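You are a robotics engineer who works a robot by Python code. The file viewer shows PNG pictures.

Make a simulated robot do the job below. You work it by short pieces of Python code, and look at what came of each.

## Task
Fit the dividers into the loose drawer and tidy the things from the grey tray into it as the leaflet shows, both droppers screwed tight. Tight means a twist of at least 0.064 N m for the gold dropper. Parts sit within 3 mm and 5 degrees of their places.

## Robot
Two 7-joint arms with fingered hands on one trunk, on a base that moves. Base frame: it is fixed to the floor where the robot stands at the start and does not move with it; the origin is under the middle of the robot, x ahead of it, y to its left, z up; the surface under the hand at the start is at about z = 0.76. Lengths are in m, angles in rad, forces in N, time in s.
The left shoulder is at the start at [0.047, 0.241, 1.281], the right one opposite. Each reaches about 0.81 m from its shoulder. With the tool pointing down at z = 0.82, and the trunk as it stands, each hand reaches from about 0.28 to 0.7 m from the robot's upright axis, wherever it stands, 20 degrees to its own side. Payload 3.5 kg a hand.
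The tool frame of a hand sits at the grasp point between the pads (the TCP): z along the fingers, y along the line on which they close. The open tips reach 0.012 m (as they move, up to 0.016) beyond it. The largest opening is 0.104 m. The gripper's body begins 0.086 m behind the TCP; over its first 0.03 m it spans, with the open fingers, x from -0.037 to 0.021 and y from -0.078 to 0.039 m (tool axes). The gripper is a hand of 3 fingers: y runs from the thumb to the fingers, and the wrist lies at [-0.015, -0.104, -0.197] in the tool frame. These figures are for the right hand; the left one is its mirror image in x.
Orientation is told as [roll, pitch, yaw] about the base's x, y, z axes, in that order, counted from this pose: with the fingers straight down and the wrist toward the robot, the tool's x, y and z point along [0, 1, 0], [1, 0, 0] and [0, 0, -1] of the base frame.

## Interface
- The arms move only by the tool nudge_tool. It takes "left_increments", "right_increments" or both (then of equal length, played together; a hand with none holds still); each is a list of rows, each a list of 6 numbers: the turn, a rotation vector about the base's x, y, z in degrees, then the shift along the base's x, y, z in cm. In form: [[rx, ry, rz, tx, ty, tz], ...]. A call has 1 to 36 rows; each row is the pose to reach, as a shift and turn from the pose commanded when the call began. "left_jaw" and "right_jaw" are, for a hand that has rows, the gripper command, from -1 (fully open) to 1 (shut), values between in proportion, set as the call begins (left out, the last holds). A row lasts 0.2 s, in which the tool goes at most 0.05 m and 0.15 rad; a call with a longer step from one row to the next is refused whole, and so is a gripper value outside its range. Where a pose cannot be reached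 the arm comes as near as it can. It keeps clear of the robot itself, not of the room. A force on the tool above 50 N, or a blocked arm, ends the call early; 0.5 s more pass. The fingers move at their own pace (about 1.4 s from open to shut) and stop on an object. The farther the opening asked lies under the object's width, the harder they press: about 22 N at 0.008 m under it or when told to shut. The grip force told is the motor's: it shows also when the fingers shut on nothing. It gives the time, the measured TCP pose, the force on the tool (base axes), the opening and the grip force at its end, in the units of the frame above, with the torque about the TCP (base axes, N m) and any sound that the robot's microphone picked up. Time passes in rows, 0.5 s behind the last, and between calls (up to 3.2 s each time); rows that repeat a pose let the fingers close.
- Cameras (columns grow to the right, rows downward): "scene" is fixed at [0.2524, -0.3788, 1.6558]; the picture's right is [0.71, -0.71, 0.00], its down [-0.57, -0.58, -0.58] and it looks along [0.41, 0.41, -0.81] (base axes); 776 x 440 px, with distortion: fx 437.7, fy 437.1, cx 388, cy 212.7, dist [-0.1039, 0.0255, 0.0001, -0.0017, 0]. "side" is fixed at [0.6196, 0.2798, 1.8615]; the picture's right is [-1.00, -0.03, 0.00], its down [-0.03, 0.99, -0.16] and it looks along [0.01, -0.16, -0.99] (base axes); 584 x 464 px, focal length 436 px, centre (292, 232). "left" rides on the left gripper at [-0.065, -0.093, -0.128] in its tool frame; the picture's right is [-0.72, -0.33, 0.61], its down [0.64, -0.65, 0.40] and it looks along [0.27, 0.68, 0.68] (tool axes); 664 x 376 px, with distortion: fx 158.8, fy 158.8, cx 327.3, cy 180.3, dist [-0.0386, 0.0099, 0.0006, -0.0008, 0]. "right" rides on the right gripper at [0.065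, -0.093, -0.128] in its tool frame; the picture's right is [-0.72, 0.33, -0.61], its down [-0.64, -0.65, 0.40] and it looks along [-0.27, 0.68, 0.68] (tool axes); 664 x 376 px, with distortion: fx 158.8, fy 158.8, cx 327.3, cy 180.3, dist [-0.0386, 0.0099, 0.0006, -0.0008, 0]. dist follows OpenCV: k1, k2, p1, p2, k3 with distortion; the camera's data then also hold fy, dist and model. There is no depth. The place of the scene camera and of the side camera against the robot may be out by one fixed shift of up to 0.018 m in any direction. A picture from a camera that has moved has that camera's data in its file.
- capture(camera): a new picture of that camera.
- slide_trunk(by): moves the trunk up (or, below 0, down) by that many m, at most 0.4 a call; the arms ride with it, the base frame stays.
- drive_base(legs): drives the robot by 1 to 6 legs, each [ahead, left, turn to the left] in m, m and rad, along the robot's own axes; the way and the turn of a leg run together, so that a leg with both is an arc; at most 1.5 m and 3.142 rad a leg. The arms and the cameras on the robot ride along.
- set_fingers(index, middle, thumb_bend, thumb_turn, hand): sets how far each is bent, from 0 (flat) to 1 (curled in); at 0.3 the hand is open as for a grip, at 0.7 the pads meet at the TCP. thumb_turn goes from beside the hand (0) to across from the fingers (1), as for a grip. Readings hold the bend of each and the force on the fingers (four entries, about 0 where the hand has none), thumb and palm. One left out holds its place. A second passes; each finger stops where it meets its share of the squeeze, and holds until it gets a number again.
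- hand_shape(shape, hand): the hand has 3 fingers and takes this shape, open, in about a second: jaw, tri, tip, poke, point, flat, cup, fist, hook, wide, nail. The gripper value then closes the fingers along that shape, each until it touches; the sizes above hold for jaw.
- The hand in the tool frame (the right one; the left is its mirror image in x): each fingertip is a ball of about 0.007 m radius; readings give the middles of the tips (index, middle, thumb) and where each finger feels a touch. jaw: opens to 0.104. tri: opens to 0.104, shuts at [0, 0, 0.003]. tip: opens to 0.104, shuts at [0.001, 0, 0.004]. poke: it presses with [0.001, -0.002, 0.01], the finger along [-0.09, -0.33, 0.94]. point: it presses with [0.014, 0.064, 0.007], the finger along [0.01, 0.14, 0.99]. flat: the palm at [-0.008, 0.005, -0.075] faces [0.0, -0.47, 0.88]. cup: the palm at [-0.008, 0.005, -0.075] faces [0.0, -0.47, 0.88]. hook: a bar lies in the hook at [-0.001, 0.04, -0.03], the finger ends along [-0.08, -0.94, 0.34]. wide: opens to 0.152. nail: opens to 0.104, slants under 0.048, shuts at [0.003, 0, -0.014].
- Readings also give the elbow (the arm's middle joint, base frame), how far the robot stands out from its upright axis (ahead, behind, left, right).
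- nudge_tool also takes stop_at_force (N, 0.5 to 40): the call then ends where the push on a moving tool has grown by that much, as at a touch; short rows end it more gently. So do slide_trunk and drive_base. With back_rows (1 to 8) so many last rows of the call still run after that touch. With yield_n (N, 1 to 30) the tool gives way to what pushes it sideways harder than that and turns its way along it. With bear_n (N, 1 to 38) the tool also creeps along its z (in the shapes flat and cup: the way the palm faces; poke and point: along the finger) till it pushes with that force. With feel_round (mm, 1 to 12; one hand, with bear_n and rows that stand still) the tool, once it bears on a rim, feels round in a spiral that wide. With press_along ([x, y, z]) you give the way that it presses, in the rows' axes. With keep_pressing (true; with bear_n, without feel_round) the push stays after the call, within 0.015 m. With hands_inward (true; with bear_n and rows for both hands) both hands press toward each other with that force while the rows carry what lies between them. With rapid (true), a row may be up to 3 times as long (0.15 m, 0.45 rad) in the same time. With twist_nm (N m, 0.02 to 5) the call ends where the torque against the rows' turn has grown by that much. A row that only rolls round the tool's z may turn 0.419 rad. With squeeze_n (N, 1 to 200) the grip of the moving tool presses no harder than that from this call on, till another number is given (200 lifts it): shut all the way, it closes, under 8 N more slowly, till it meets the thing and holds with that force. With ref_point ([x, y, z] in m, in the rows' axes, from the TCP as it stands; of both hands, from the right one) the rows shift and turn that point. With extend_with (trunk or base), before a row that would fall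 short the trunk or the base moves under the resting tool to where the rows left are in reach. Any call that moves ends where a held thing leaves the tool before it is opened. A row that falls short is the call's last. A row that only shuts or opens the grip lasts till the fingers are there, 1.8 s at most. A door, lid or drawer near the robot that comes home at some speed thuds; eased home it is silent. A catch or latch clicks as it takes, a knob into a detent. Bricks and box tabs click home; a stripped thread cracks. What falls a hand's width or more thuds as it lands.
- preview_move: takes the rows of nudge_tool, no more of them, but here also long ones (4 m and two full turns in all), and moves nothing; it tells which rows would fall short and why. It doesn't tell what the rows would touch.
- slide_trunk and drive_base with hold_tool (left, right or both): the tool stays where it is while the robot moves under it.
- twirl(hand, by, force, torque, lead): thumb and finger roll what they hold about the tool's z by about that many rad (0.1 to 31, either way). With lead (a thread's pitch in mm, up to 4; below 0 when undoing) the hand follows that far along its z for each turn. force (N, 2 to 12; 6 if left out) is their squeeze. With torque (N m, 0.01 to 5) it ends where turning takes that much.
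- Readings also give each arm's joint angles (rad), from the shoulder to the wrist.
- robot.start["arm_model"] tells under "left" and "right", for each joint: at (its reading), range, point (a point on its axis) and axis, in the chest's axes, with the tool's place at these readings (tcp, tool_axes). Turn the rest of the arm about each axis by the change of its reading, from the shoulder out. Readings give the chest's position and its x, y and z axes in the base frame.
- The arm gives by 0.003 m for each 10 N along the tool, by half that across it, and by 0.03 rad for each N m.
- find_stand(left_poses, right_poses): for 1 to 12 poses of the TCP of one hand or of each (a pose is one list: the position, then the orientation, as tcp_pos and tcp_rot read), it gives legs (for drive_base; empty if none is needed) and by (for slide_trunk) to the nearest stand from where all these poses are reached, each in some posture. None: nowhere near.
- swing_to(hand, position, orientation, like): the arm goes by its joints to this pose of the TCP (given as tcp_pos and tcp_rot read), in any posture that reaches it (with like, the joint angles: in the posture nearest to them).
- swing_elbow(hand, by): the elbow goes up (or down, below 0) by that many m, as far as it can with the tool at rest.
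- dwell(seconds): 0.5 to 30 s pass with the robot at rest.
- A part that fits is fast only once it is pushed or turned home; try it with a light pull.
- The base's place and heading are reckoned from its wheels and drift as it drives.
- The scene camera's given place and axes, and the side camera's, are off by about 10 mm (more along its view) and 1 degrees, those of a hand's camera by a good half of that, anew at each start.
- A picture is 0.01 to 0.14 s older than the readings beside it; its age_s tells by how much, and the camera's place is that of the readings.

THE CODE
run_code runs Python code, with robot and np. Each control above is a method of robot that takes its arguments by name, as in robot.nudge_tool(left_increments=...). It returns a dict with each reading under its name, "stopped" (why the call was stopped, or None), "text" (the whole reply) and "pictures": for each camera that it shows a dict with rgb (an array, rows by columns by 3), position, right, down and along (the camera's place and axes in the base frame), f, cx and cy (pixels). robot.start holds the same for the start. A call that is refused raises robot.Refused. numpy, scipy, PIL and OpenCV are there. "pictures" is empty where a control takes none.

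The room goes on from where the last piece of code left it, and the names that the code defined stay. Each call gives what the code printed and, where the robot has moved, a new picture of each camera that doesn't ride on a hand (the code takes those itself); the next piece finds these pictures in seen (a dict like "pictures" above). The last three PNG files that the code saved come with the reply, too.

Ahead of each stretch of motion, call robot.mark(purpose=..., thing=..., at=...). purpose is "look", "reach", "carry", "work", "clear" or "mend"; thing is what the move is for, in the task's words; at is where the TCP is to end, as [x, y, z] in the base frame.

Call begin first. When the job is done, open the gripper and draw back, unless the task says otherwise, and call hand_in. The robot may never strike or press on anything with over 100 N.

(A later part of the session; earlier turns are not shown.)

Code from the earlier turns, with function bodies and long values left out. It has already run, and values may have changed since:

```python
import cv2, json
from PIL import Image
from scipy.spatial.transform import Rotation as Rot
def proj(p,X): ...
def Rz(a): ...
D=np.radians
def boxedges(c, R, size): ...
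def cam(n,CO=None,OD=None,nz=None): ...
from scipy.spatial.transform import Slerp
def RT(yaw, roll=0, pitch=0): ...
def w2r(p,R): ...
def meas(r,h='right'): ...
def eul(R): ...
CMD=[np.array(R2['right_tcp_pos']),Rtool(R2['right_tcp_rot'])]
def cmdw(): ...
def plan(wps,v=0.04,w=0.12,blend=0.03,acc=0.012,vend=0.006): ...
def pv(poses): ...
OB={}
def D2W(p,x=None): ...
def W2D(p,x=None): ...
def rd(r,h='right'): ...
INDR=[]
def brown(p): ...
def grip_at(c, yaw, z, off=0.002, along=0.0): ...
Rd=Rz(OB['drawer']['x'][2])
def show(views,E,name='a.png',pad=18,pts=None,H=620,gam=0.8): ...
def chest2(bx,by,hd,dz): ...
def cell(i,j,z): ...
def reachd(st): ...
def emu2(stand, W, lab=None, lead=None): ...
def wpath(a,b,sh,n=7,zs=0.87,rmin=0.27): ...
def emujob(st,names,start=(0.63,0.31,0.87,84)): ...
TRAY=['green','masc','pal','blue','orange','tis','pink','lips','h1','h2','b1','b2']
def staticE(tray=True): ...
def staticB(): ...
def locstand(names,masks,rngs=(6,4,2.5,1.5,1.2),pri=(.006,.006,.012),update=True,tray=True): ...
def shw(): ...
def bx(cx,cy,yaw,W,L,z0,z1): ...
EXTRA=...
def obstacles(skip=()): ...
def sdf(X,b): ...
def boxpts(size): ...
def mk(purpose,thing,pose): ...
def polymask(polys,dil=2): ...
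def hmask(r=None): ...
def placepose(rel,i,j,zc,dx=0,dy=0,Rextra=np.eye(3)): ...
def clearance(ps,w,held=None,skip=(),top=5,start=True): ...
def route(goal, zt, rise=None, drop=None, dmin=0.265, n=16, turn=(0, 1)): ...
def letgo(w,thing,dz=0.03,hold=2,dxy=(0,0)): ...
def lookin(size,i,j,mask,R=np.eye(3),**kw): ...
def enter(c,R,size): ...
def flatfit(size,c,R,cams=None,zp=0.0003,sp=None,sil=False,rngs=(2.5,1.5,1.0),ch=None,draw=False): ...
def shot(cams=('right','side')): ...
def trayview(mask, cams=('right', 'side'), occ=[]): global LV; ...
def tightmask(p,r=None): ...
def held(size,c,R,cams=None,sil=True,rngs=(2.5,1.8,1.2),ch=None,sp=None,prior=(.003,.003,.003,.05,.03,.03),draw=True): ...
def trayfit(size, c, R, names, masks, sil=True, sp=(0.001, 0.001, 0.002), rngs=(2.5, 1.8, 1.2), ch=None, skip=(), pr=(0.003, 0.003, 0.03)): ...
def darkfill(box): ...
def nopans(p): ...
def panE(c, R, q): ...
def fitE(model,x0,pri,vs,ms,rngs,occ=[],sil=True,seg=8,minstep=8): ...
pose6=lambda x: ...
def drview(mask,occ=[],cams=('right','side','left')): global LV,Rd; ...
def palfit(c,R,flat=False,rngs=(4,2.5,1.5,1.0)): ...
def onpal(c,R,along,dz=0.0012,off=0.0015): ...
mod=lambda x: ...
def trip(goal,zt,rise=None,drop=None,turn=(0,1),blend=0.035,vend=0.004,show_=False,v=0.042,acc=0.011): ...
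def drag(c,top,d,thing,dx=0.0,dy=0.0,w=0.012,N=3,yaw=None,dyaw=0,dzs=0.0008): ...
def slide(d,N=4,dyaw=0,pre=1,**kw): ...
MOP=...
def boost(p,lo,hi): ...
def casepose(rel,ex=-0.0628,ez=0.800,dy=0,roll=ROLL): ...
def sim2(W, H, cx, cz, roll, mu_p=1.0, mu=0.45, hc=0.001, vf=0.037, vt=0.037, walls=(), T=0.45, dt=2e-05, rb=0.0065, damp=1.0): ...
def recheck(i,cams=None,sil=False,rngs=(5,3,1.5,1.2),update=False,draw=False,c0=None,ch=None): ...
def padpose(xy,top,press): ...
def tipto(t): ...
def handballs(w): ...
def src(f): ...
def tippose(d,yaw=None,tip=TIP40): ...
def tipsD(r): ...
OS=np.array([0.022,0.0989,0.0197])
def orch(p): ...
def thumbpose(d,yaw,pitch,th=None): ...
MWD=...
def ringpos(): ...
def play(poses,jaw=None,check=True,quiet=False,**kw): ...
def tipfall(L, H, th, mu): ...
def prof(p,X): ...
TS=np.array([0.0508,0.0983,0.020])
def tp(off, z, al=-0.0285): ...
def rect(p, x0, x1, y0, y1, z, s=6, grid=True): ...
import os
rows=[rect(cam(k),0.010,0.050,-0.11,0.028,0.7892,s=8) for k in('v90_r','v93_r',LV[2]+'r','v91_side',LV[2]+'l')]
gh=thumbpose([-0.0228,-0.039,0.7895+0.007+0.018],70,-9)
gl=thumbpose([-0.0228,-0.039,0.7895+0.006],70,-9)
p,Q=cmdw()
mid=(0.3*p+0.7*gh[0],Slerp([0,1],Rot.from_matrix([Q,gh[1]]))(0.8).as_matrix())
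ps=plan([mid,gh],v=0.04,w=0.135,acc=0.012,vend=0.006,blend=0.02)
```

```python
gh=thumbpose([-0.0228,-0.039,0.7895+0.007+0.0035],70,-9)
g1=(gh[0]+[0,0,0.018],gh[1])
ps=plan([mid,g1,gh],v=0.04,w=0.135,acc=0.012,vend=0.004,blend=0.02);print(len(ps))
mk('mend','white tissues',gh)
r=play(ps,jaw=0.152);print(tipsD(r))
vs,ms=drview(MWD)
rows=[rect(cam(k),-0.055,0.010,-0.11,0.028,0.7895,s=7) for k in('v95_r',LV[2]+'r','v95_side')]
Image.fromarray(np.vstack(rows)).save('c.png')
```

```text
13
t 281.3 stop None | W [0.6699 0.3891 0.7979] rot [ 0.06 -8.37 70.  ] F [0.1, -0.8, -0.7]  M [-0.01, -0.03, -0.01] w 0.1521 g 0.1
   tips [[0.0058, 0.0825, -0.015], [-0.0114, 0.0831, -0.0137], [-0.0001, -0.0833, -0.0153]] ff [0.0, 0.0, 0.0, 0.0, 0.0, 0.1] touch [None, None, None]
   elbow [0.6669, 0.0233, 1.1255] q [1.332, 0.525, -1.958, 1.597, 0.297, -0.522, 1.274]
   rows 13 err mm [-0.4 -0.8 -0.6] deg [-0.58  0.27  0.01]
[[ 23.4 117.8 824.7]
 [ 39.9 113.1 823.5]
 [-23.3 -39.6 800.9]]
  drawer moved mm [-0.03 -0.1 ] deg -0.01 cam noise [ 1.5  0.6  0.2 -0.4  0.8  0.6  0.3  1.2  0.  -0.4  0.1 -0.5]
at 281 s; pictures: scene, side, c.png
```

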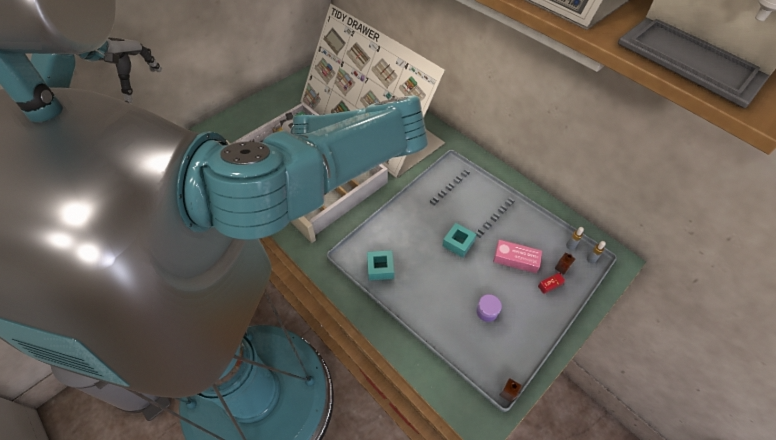

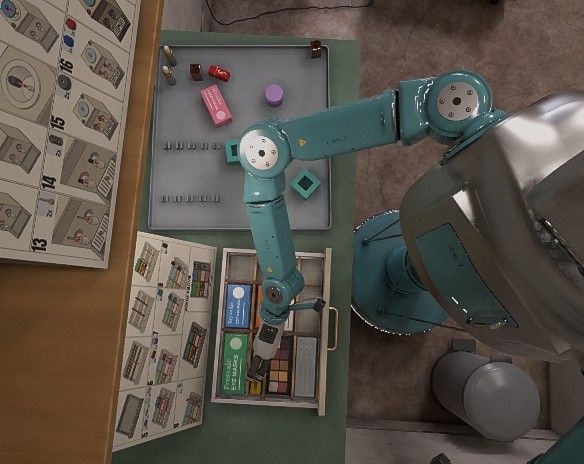

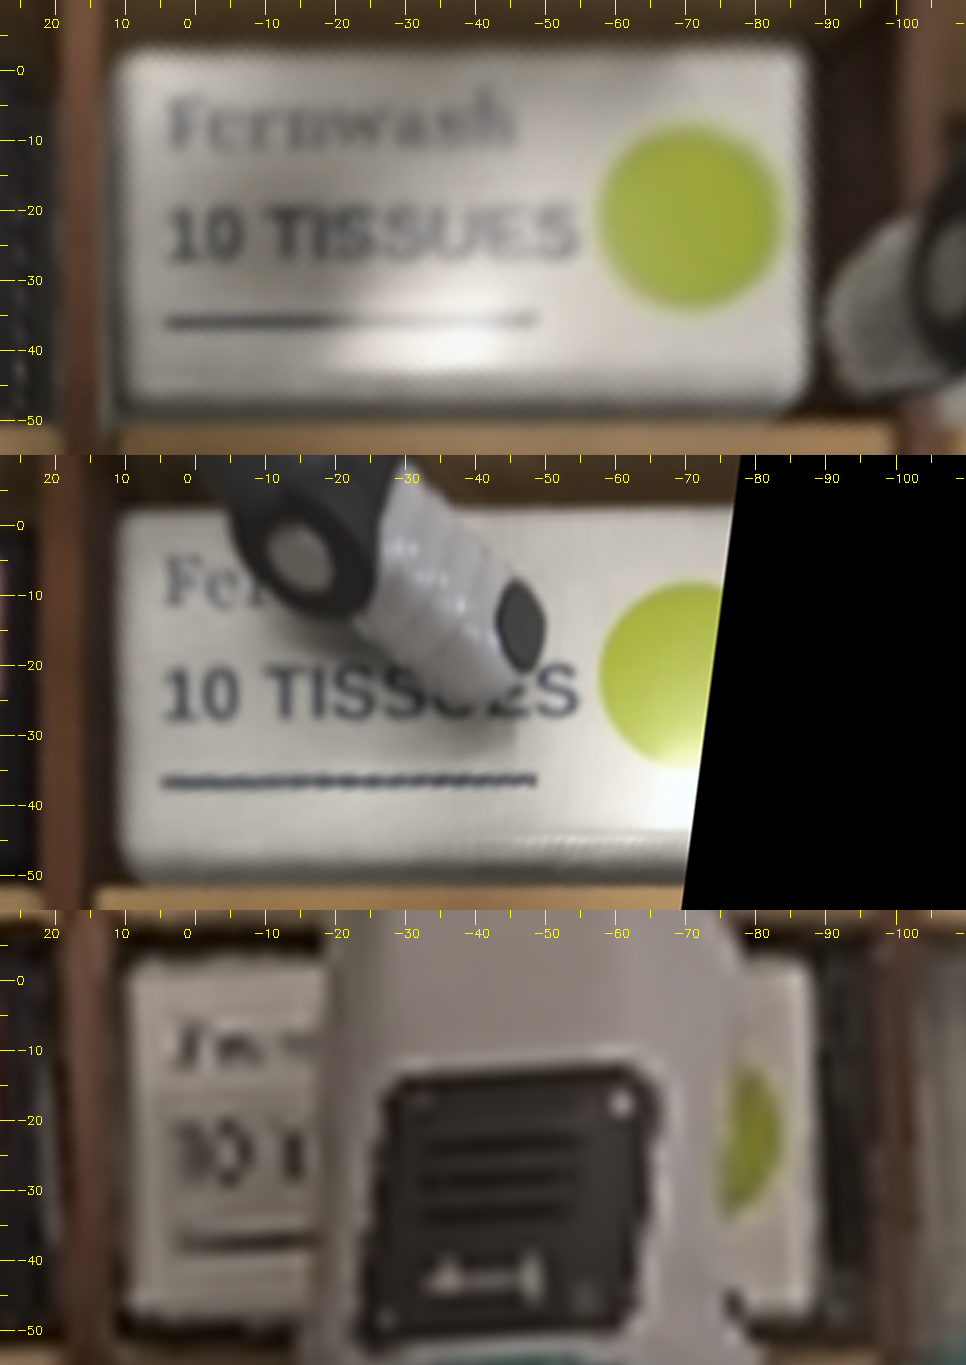

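```python
p,Q2=cmdw();p2=p+[0,0,-0.0045];dd=Rd@[0.0002,-0.0033,0]
mk('mend','white tissues',(p2+dd,Q2))
r=play([(p2,Q2)]*3+[(p2+dd*s,Q2) for s in(0.33,0.67,1)],bear_n=3,press_along=[0,0,-1]);print(tipsD(r))
vs,ms=drview(MWD)
rows=[rect(cam(k),-0.055,0.010,-0.11,0.028,0.7895,s=7) for k in('v96_r',LV[2]+'r')]
Image.fromarray(np.vstack(rows)).save('c.png')
```

```text
t 283.0 stop None | W [0.6693 0.387  0.7943] rot [-0.06 -7.91 69.95] F [-0.2, 0.8, 4.3]  M [-0.36, 0.13, -0.01] w 0.1513 g 0.0
   tips [[0.0058, 0.0825, -0.015], [-0.0114, 0.0831, -0.0137], [-0.0001, -0.0833, -0.0153]] ff [0.1, 0.0, 0.0, 0.1, 4.2, 0.0] touch [None, None, [0.0001, -0.0845, -0.0092]]
   elbow [0.6656, 0.0221, 1.1273] q [1.328, 0.525, -1.962, 1.593, 0.305, -0.522, 1.269]
   rows 6 err mm [-1.1  0.5  0.3] deg [-1.05  0.32 -0.06]
[[ 23.  116.  820.5]
 [ 39.5 111.3 819.3]
 [-23.9 -41.5 798. ]]
  drawer moved mm [-0.01  0.05] deg -0.01 cam noise [ 0.8  0.1 -0.1  0.1  0.5  0.6  0.4  1.2  0.1 -0.4  0.2 -0.5]
at 283 s; pictures: scene, side, c.png
```

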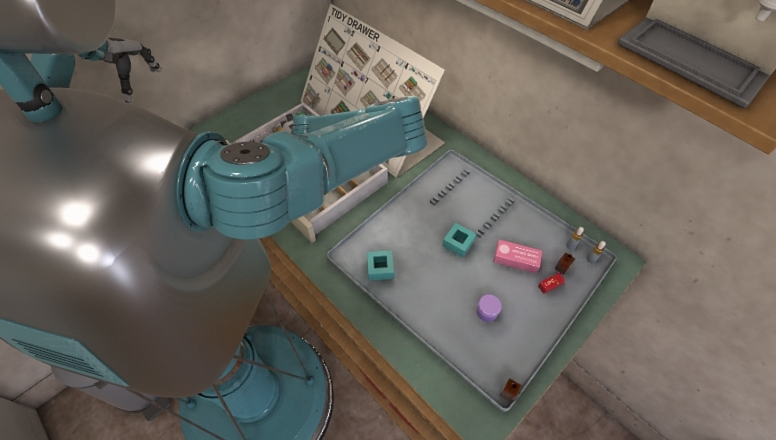

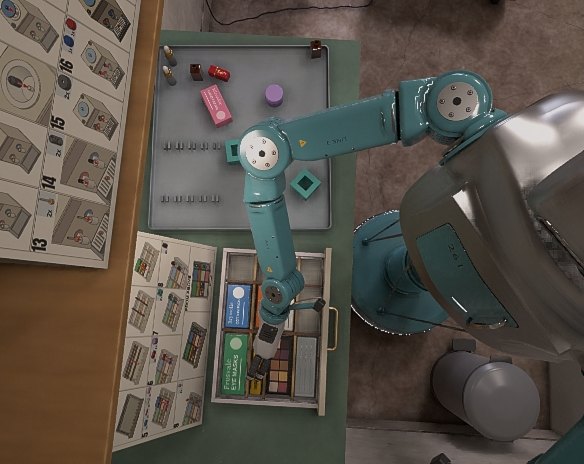

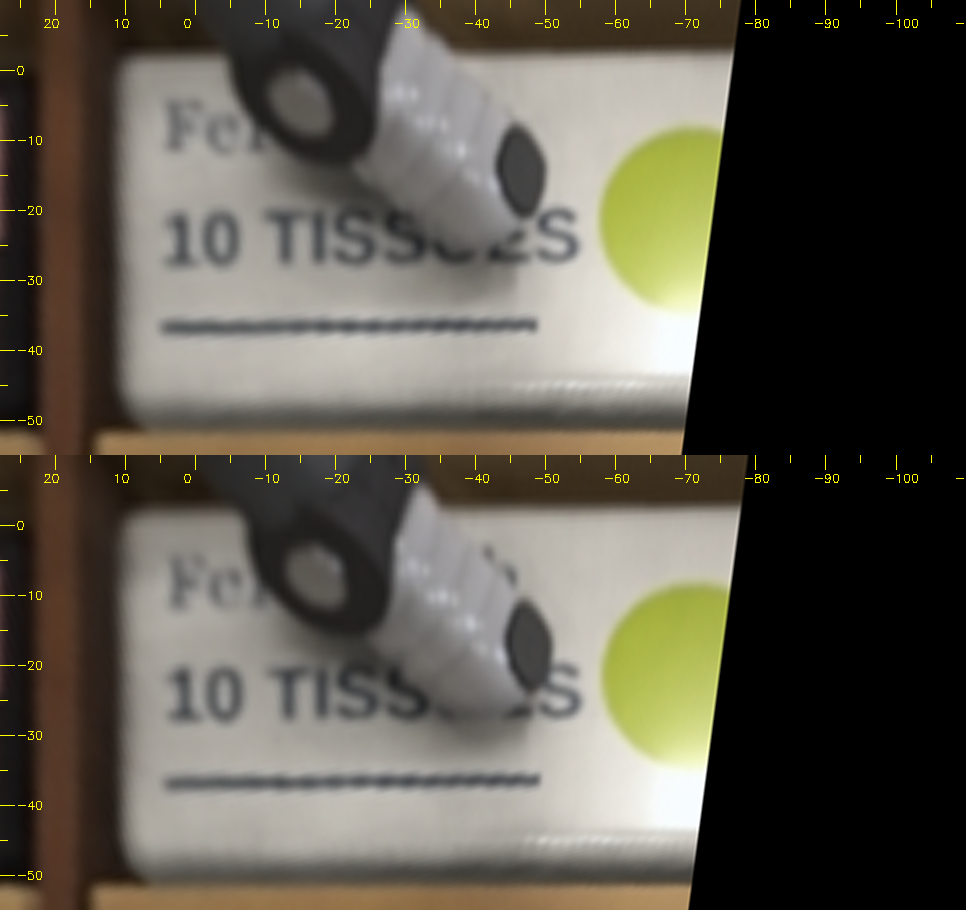

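```python
pm,Qm=meas(r);pc=p2+dd;pc[2]=pm[2]-0.0004
CMD[:]=w2r(pc,Q2)
d2=Rd@[0.0002,-0.0025,0]
ps=[(pc+d2*0.5,Q2),(pc+d2,Q2),(pc+d2,Q2),(pc+d2*1.1+[0,0,0.004],Q2),(pc+d2*1.1+[0,0,0.016],Q2),(pc+d2*1.1+[0,0,0.032],Q2),(pc+d2*1.1+[0,0,0.042],Q2)]
r=play(ps);print(tipsD(r))
vs,ms=drview(MWD)
rows=[rect(cam(k),-0.055,0.010,-0.11,0.028,0.7895,s=7) for k in('v96_r',LV[2]+'r')]
Image.fromarray(np.vstack(rows)).save('c.png')
```

```text
t 284.9 stop None | W [0.6698 0.3818 0.8346] rot [-0.   -8.37 69.95] F [0.8, -0.5, 0.1]  M [-0.01, -0.01, 0.0] w 0.152 g 0.0
   tips [[0.0058, 0.0825, -0.015], [-0.0114, 0.0831, -0.0137], [0.0, -0.0844, -0.0159]] ff [0.0, 0.0, 0.0, 0.1, 0.1, 0.0] touch [None, None, None]
   elbow [0.6754, 0.0107, 1.149] q [1.415, 0.585, -1.96, 1.721, 0.382, -0.576, 1.232]
   rows 7 err mm [-0.8 -2.  -1.3] deg [-0.6   0.22 -0.05]
[[ 23.5 110.6 861.4]
 [ 40.1 105.8 860.2]
 [-23.7 -47.9 838.1]]
  drawer moved mm [0.01 0.02] deg 0.01 cam noise [-0.2  0.  -0.3  0.2 -0.1 -0.5  0.3  1.1  0.2 -0.4  0.2 -0.4]
at 285 s; pictures: scene, side, c.png
```

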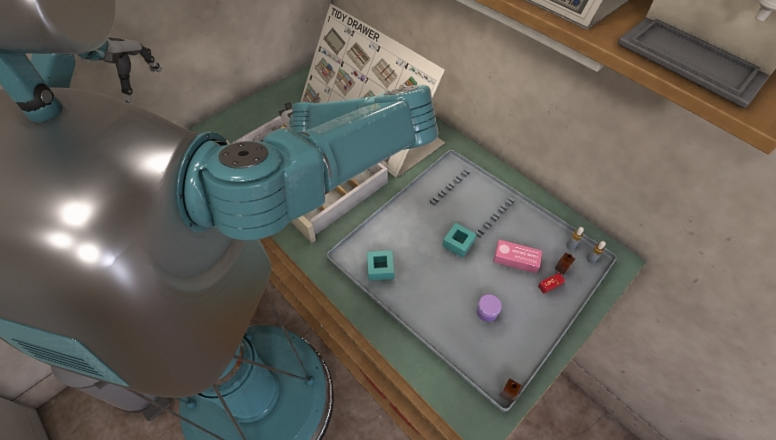

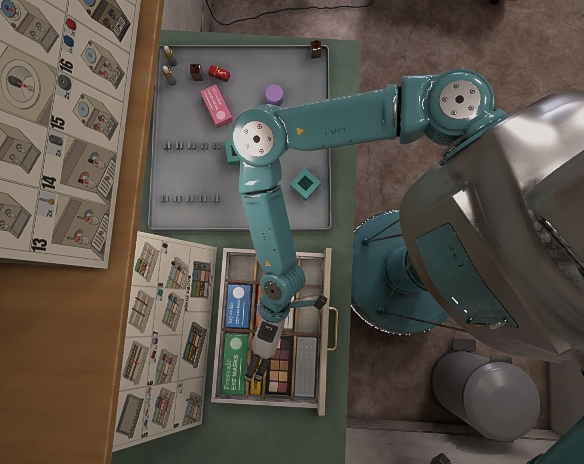

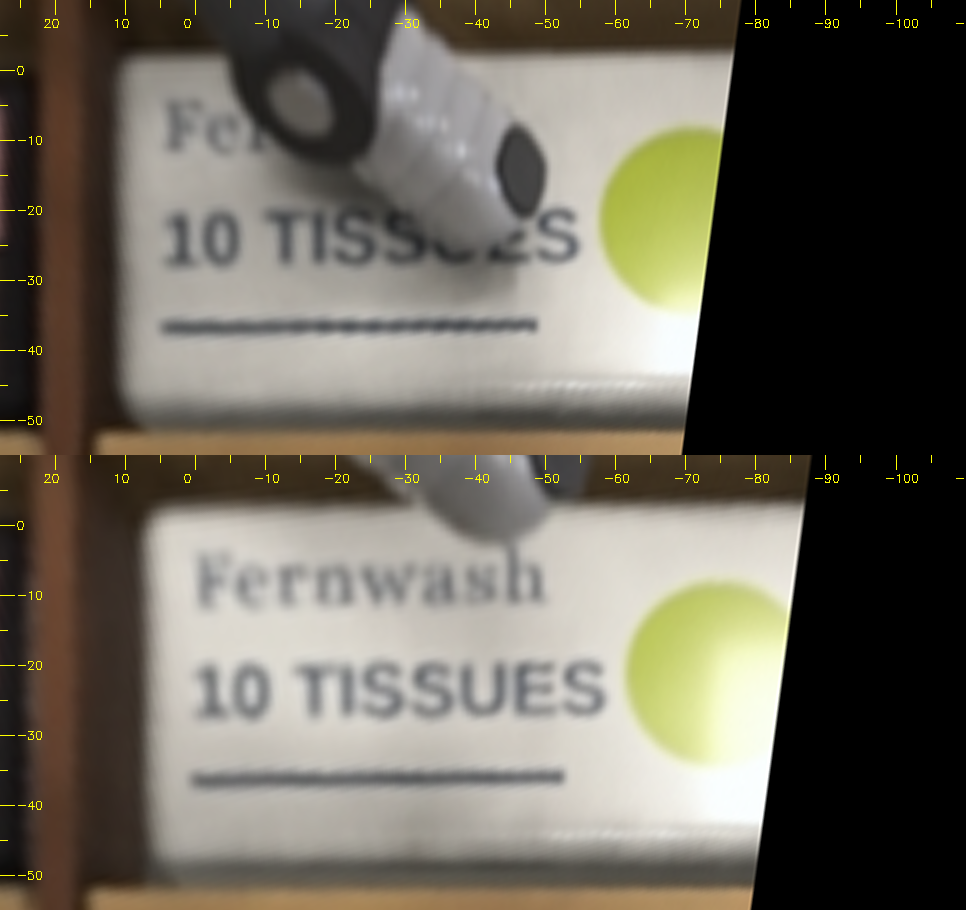

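```python
INDR[11]=(np.array([-0.0226,-0.0423,0.7795]),np.eye(3),TS)
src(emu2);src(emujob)
print(OB['pink']['x'],{k:(v[0].round(3),v[2]) for k,v in EXTRA.items()})
PS_=np.array([0.0455,0.0998,0.0278])
g=grip_at((0.8307,-0.2047),27.1-90,0.826,off=0.0)
ps=trip(g,0.868,rise=0.85,drop=0.858,show_=True)
clearance(ps,0.118,top=6)
g2=grip_at((0.8307,-0.2047),27.1-90,0.790,off=0.0);clearance([g,g2],0.118,start=False,top=7)
```

```text
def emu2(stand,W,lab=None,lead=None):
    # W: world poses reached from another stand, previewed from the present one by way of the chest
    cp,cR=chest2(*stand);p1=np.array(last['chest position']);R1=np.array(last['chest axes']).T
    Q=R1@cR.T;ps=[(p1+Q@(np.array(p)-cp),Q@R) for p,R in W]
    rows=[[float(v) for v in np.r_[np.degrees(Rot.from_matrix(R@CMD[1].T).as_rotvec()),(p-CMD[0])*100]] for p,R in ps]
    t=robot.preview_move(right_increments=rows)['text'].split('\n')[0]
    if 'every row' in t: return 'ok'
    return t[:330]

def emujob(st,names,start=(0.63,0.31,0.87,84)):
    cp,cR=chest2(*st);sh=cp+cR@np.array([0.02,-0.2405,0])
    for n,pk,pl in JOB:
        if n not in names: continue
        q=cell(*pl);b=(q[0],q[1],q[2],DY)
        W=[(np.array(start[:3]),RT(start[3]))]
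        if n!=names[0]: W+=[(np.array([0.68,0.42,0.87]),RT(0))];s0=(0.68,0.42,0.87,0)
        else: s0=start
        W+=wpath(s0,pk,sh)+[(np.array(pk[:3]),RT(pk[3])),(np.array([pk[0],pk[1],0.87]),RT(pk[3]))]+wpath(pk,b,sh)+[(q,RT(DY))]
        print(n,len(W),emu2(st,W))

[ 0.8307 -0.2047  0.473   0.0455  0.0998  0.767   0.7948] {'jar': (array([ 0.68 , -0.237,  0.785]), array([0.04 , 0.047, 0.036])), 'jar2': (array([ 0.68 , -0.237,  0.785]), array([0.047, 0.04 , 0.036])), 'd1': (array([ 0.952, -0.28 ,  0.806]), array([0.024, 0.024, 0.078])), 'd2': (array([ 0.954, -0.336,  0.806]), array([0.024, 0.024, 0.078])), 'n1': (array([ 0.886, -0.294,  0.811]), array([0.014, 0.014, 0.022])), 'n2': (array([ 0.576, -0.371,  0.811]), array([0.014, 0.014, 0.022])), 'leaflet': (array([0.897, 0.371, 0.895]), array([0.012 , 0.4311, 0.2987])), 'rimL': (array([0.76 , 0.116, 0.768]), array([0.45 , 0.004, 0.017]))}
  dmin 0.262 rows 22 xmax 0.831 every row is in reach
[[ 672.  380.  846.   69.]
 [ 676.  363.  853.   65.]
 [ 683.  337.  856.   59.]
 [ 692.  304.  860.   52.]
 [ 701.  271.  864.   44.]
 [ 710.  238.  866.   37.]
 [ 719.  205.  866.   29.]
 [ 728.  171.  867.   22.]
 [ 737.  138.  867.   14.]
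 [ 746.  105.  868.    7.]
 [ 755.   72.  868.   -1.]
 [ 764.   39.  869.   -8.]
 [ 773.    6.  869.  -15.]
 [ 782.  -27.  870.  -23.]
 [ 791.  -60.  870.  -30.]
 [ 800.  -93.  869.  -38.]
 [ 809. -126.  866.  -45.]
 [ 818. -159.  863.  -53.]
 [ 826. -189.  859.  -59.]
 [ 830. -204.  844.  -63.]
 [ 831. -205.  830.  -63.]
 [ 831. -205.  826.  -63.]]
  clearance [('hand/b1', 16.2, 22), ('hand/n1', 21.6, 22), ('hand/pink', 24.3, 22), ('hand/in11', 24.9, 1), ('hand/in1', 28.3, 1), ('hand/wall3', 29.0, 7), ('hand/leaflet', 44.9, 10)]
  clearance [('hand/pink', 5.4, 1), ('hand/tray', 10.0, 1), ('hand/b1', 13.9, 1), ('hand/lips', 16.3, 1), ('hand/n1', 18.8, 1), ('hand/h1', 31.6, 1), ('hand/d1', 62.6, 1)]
at 285 s; pictures: scene, side
```

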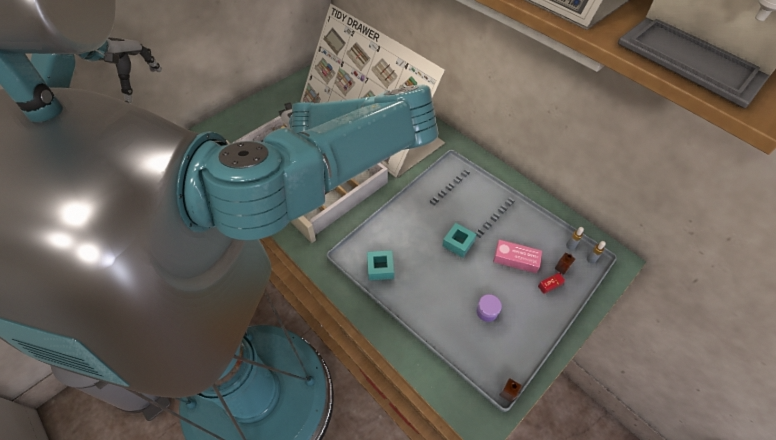

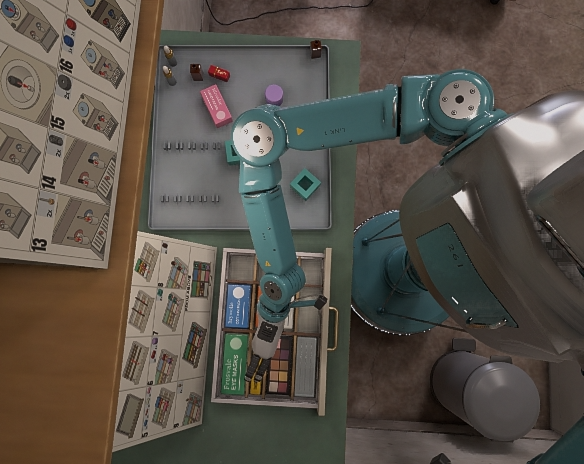

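```python
mk('reach','pink box',g2)
r=play(ps,jaw=0.118)
M118=MWD|MOP
vs,ms=trayview(M118,cams=('right','side','scene'));n=LV[2]
c,R,PS_=trayfit(PS_,(0.8307,-0.2047),Rz(0.473),[n+'r'],{n+'r':M118},skip=('pink',))
show({'right':vs['right'],'side':vs['side']},boxedges(c,R,PS_))
Image.fromarray(np.asarray(vs['right']['rgb'],np.uint8)).resize((1328,752),Image.LANCZOS).save('b.png')
```

```text
t 289.6 stop None | W [ 0.8298 -0.2051  0.8252] rot [  0.23   0.69 -63.09] F [-0.1, 0.0, 0.1]  M [-0.01, 0.02, -0.01] w 0.1172 g 0.1
   tips [[0.0056, 0.0653, -0.0004], [-0.0114, 0.0664, 0.0005], [0.0, -0.0657, -0.0017]] ff [0.0, 0.0, 0.1, 0.1, 0.0, 0.0] touch [None, None, None]
   elbow [0.579, -0.2335, 1.2009] q [1.119, 1.487, -1.696, 1.559, 0.824, -1.134, 2.154]
   rows 22 err mm [-0.9 -0.4 -0.8] deg [ 0.72  0.11 -0.2 ]
odo [0.52 0.99 1.34] sd [0.54 0.54 0.87] nz [ 0.2  0.3 -0.9 -0.3  0.2 -0.5] [(64, 0.08)]
  c [ 830.4 -205.2  780.8] yaw 28.01 size [45.3 99.9 27.7] sd [ 0.4  0.7 12.8  0.7  0.9  1. ] {'v99_r': (17, 0.12)}
at 290 s; pictures: scene, side, a.png, b.png
```

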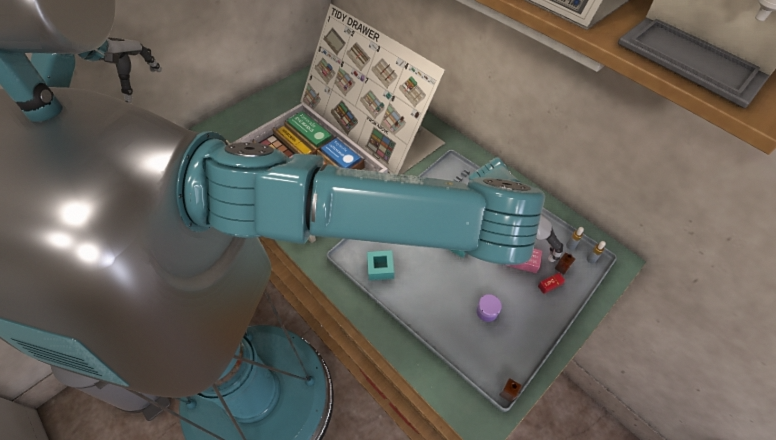

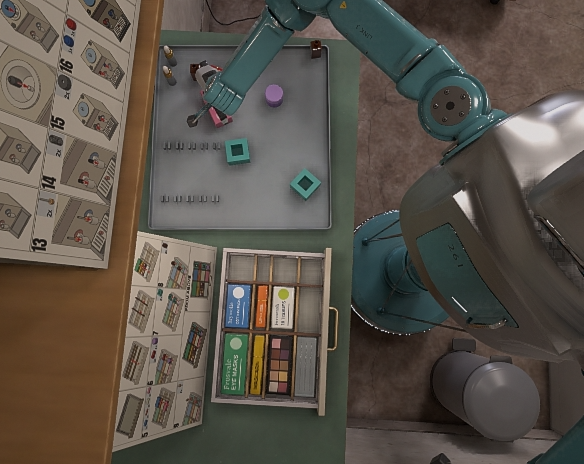

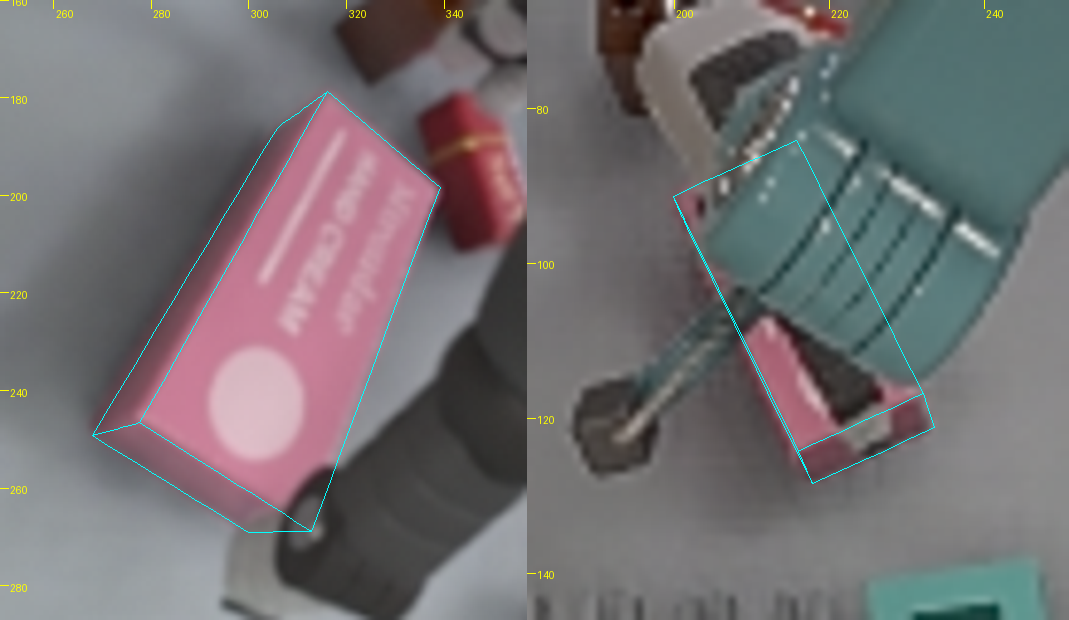

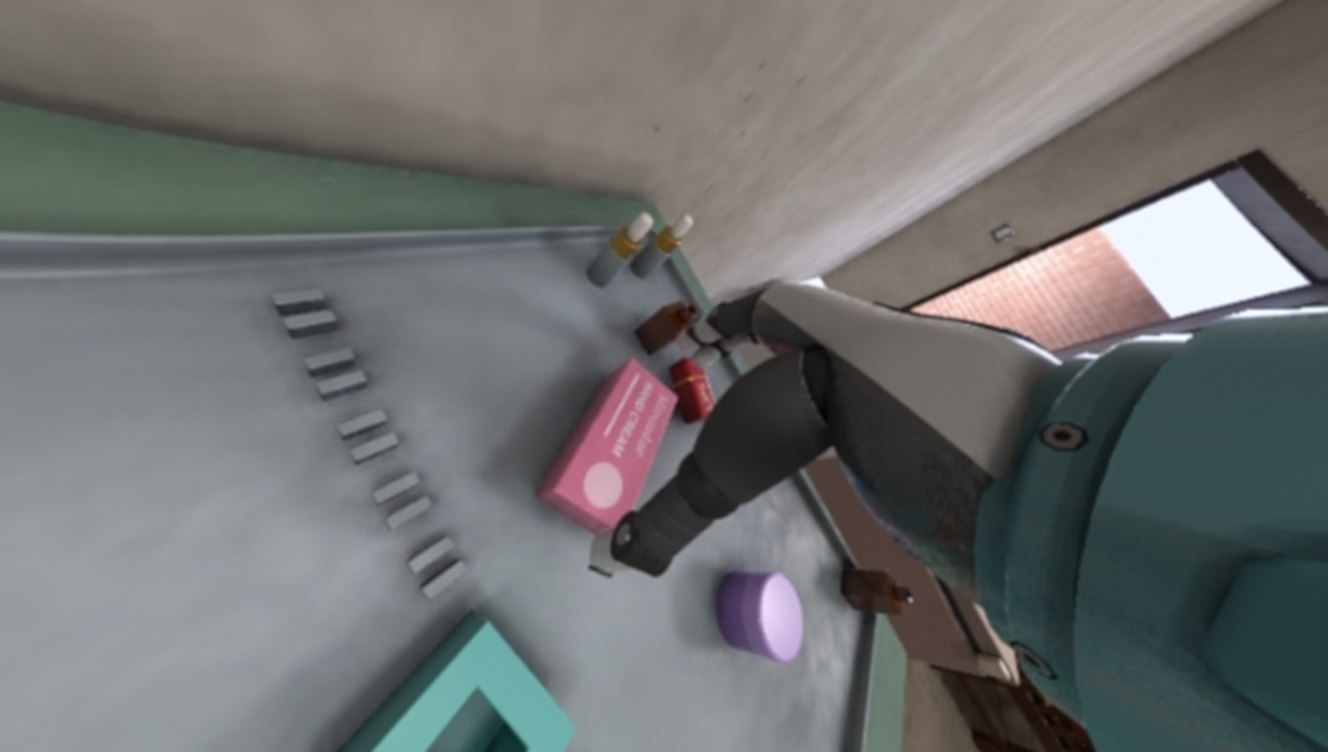

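```python
c=np.array([0.8305,-0.2050,0.7809]);R=Rz(D(27.6));PS_=np.array([0.0454,0.0998,0.0277])
g2=grip_at(c,27.6-90,0.7908,off=0.0005,along=0.001)
r=play(plan([g2],v=0.02,acc=0.008,vend=0.004))
r=play([g2]*3,jaw=0.0,squeeze_n=10)
vs,ms=trayview(M118,cams=('right','side','scene'));n=LV[2]
c,R,_=trayfit(PS_,c,R,[n+'r'],{n+'r':M118},skip=('pink',),sp=(.0004,.0004,.0004))
show({'right':vs['right'],'side':vs['side']},boxedges(c,R,PS_))
```

```text
t 290.8 stop None | W [ 0.8304 -0.2055  0.7892] rot [  0.46   0.57 -62.64] F [-0.5, 0.3, 0.7]  M [0.0, -0.01, -0.02] w 0.1172 g 0.1
   tips [[0.0056, 0.0653, -0.0004], [-0.0114, 0.0664, 0.0005], [0.0, -0.0657, -0.0017]] ff [0.0, 0.0, 0.0, 0.0, 0.1, 0.0] touch [None, None, None]
   elbow [0.5927, -0.2184, 1.1853] q [1.052, 1.41, -1.723, 1.464, 0.803, -1.052, 2.204]
   rows 4 err mm [-1.3 -0.5 -1.6] deg [ 0.72 -0.14 -0.24]
t 292.3 stop None | W [ 0.8308 -0.2066  0.7888] rot [  0.46   0.57 -62.64] F [-0.2, -0.4, 1.7] [0.06, -0.05, 0.44] M [0.15, 0.05, 0.02] w 0.0938 g 9.5
   tips [[0.0064, 0.0553, 0.0046], [-0.0105, 0.0542, 0.0031], [0.0004, -0.058, 0.0017]] ff [5.6, 5.3, 0.0, 0.1, 10.6, 0.0] touch [[0.0069, 0.0489, -0.005], [-0.0118, 0.0493, 0.0037], [0.0016, -0.0516, -0.0041]]
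   elbow [0.5919, -0.2199, 1.1851] q [1.052, 1.412, -1.723, 1.466, 0.805, -1.052, 2.203]
   rows 3 err mm [-0.9 -1.6 -2. ] deg [ 0.72 -0.14 -0.24]
odo [0.31 1.9  1.63] sd [0.54 0.54 0.87] nz [ 1.2  0.1 -0.7 -0.5  1.4 -0.9] [(50, 0.07)]
  c [ 830.8 -204.7  780.8] yaw 27.22 size [45.4 99.8 27.7] sd [ 1.2  2.3 18.7  0.4  0.4  0.4] {'v100_r': (7, 0.08)}
at 292 s; pictures: scene, side, a.png
```

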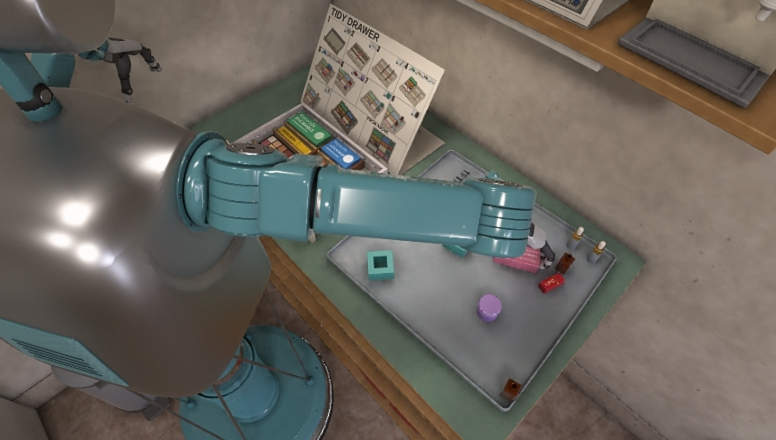

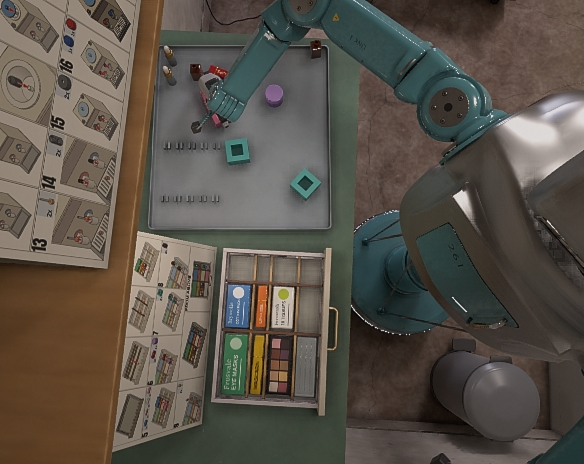

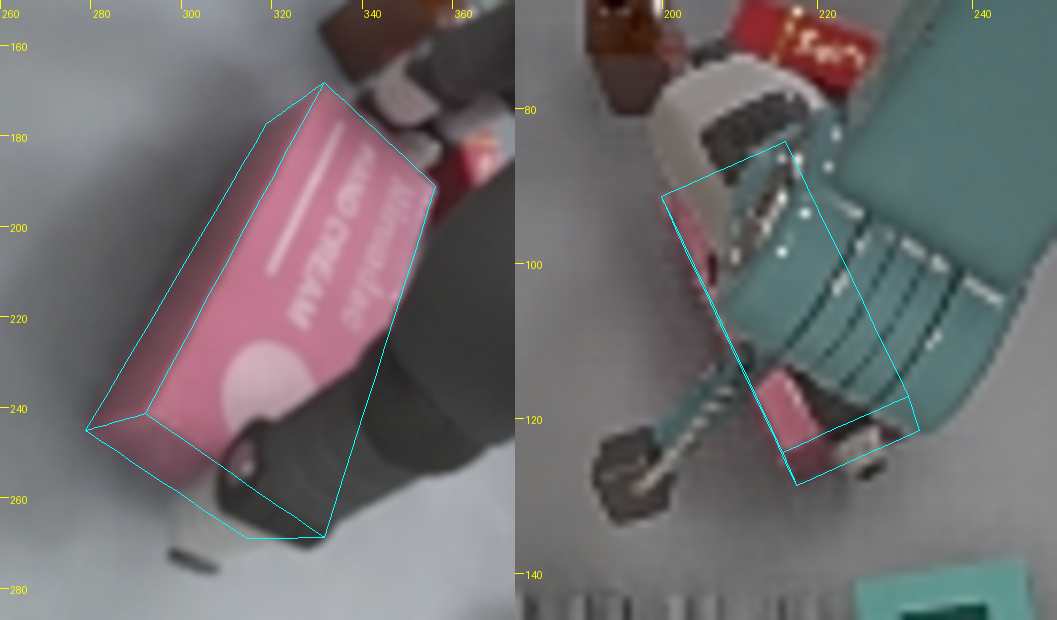

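```python
TRAY.remove('pink')
pm,Qm=meas(r);relm=(Qm.T@(c-pm),Qm.T@R)
rel=relm
gl=placepose(rel,3,1,0.799,dy=0.0012,Rextra=Rz(np.pi));print(gl[0],eul(gl[1]))
mk('carry','pink box',gl)
p,Q=cmdw();rgb0=np.asarray(vs['right']['rgb'],float)
r=play(plan([(p+[-0.001,0.002,0.035],Q)],v=0.025,acc=0.009,vend=0.012))
n=shot(('right',));rgb1=np.asarray(cam(n+'r')['rgb'],float)
a=[cv2.resize(x[155:285,270:370].astype(np.uint8),None,fx=6,fy=6,interpolation=cv2.INTER_CUBIC) for x in(rgb0,rgb1)]
Image.fromarray(np.hstack(a)).save('a.png')
from scipy.ndimage import center_of_mass
m=np.zeros((376,664),np.uint8);cv2.fillPoly(m,[np.array([(332,173),(350,191),(338,222),(320,236),(298,238)])],1)
g0,g1=[cv2.GaussianBlur(x[...,1].astype(np.float32),(0,0),0.7) for x in(rgb0,rgb1)]
print(cv2.findTransformECC(g0[180:235,312:345],g1[180:235,312:345],np.eye(2,3,dtype=np.float32),cv2.MOTION_TRANSLATION))
```

```text
[0.5793 0.3119 0.807 ] [ 0.4584  0.573  88.7167]
t 293.3 stop None | W [ 0.83   -0.2047  0.8249] rot [  0.4    0.57 -62.46] F [0.4, 1.1, 0.0]  M [-0.04, 0.02, 0.0] w 0.0978 g 9.9
   tips [[0.0064, 0.0553, 0.0046], [-0.0119, 0.053, 0.0038], [0.0, -0.0587, 0.0027]] ff [6.8, 5.5, 0.1, 0.0, 11.7, 0.0] touch [[0.0074, 0.0483, -0.0036], [-0.0122, 0.0484, 0.0043], [0.0011, -0.0519, -0.0032]]
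   elbow [0.5767, -0.2303, 1.2014] q [1.096, 1.491, -1.672, 1.569, 0.817, -1.136, 2.152]
   rows 3 err mm [-0.7 -1.7 -0.9] deg [ 0.69 -0.09 -0.07]
(0.8624014871049914, array([[ 1.    ,  0.    , -1.3977],
       [ 0.    ,  1.    ,  1.0361]], dtype=float32))
at 293 s; pictures: scene, side, a.png
```

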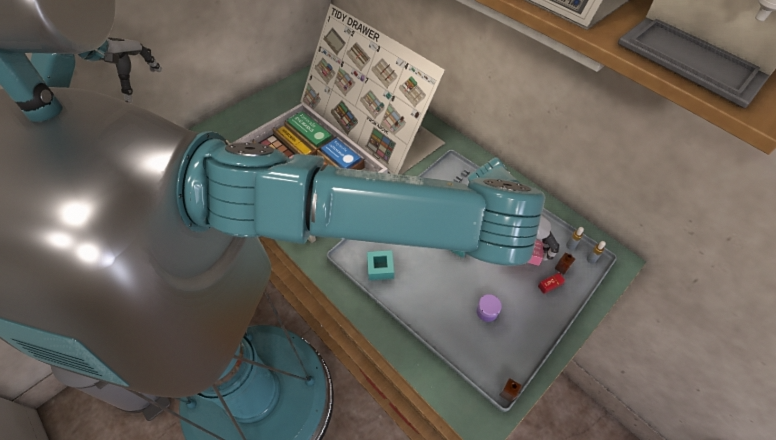

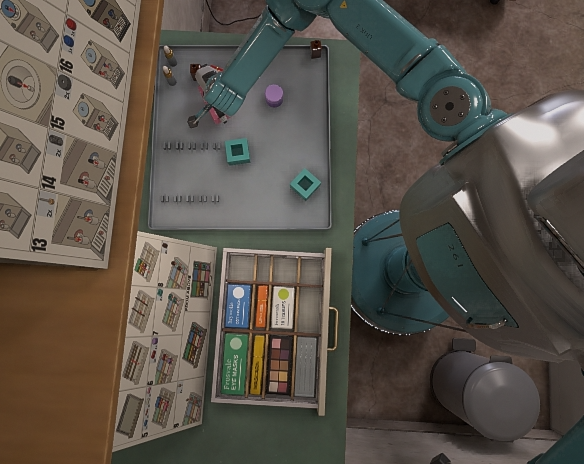

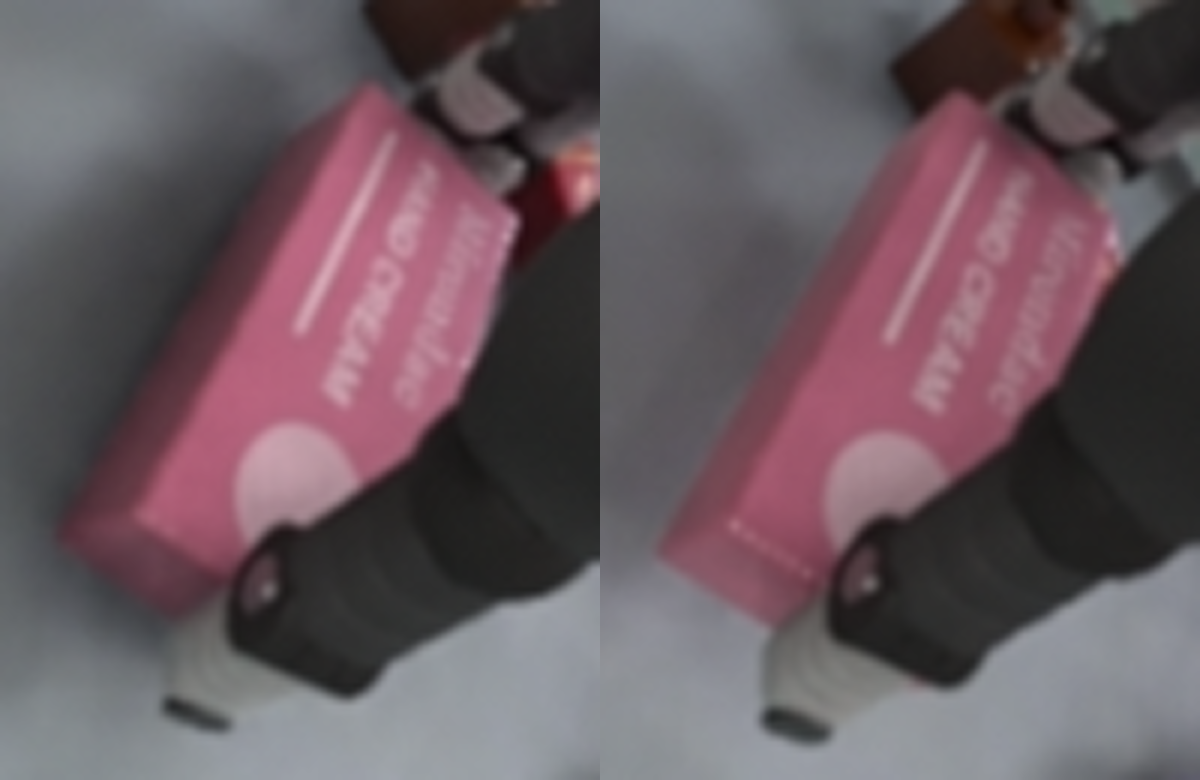

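```python
r=robot.dwell(seconds=1.0);last=r;rd(r)
n=shot(('right',));rgb2=np.asarray(cam(n+'r')['rgb'],float)
def ecc(a,b):
    g0,g1=[cv2.GaussianBlur(x[...,1].astype(np.float32),(0,0),0.7) for x in(a,b)]
    return cv2.findTransformECC(g0[184:232,310:338],g1[184:232,310:338],np.eye(2,3,dtype=np.float32),cv2.MOTION_TRANSLATION)[1][:,2]
print(ecc(rgb0,rgb1),ecc(rgb1,rgb2))
a=[cv2.resize(x[155:285,270:370].astype(np.uint8),None,fx=6,fy=6,interpolation=cv2.INTER_CUBIC) for x in(rgb1,rgb2)]
Image.fromarray(np.hstack(a)).save('a.png')
```

```text
t 294.3 stop None | W [ 0.8302 -0.204   0.8252] rot [  0.4    0.57 -62.46] F [0.1, 0.3, -1.1] [0.05, -0.14, -0.94] M [0.0, -0.01, 0.03] w 0.0973 g 10.3
   tips [[0.0064, 0.0553, 0.0046], [-0.011, 0.0528, 0.004], [0.0, -0.0587, 0.0027]] ff [6.5, 5.7, 0.0, 0.0, 11.5, 0.0] touch [[0.0061, 0.0477, -0.0044], [-0.0104, 0.0478, 0.004], [0.0007, -0.0518, -0.0034]]
   elbow [0.5767, -0.2303, 1.2014] q [1.096, 1.491, -1.674, 1.567, 0.817, -1.134, 2.152]
[-1.3155  1.5549] [ 0.099  -0.1728]
at 294 s; pictures: scene, side, a.png
```

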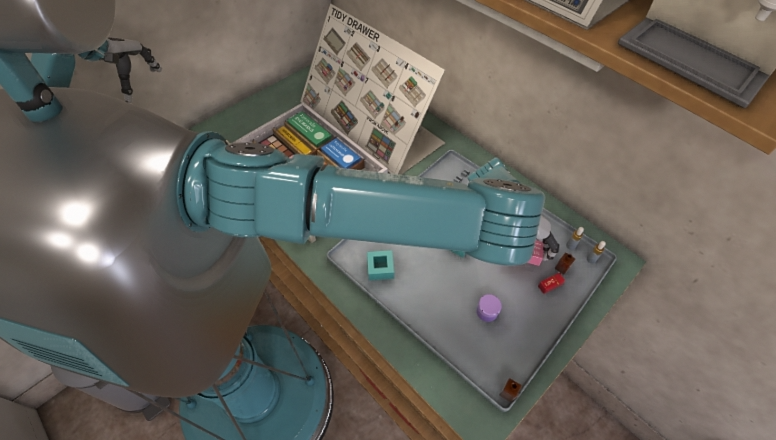

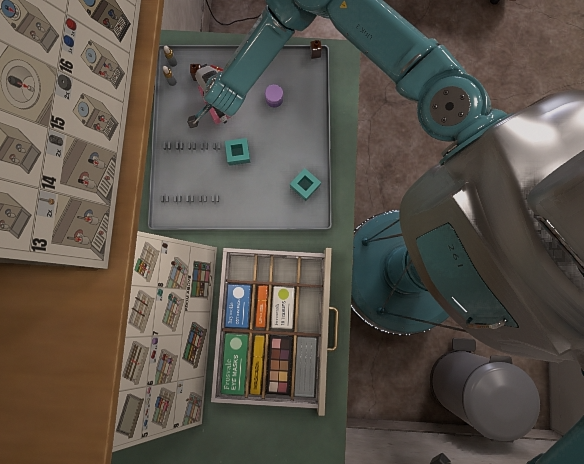

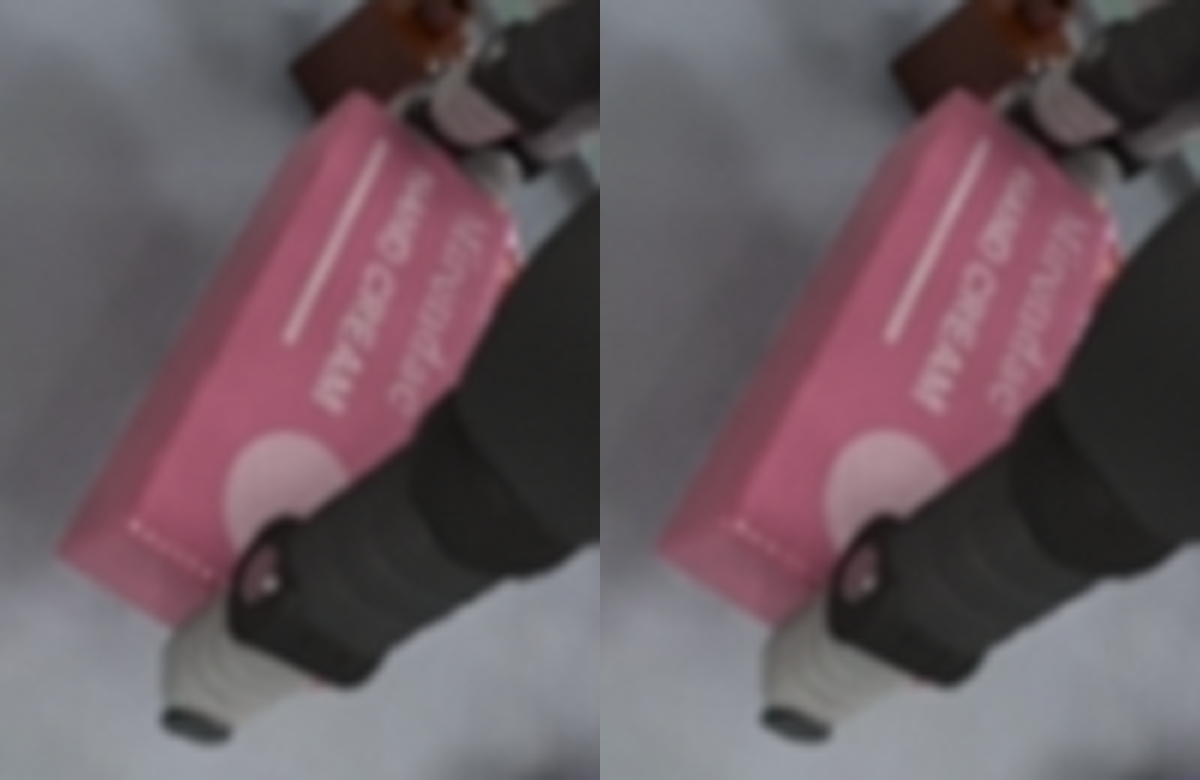

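```python
rel=(relm[0]+[0,-0.0005,0.0012],relm[1])
goal=placepose(rel,3,1,0.8185,dy=0.001,Rextra=Rz(np.pi))
goal=(goal[0],RT(eul(goal[1])[2]));print(goal[0],eul(goal[1]))
ps=trip(goal,0.872,rise=0.855,drop=0.868,show_=True,v=0.038,acc=0.01,turn=(0,0.97))
clearance(ps,0.098,held=(rel,PS_),top=8)
```

```text
[0.5793 0.3122 0.8276] [ 0.      0.     88.7167]
  dmin 0.262 rows 25 xmax 0.831 every row is in reach
[[ 831. -203.  836.  -62.]
 [ 828. -197.  853.  -61.]
 [ 818. -177.  858.  -55.]
 [ 806. -152.  861.  -47.]
 [ 794. -127.  864.  -39.]
 [ 781. -102.  867.  -32.]
 [ 769.  -77.  869.  -24.]
 [ 757.  -52.  869.  -17.]
 [ 745.  -27.  870.   -9.]
 [ 732.   -2.  871.   -1.]
 [ 720.   24.  871.    6.]
 [ 708.   49.  872.   14.]
 [ 696.   74.  872.   21.]
 [ 683.   99.  873.   29.]
 [ 671.  124.  874.   36.]
 [ 659.  149.  874.   44.]
 [ 647.  174.  875.   52.]
 [ 634.  199.  875.   59.]
 [ 622.  224.  874.   67.]
 [ 610.  249.  873.   74.]
 [ 597.  275.  871.   82.]
 [ 583.  304.  866.   87.]
 [ 579.  312.  845.   89.]
 [ 579.  312.  832.   89.]
 [ 579.  312.  828.   89.]]
  clearance [('held/wall5', 6.8, 25), ('held/wall0', 8.6, 25), ('held/in2', 9.4, 25), ('held/in3', 9.7, 25), ('held/in4', 10.3, 25), ('hand/wall0', 17.7, 25), ('hand/in4', 18.6, 25), ('hand/in3', 19.7, 25), ('hand/leaflet', 108.7, 14)]
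at 294 s; pictures: scene, side
```

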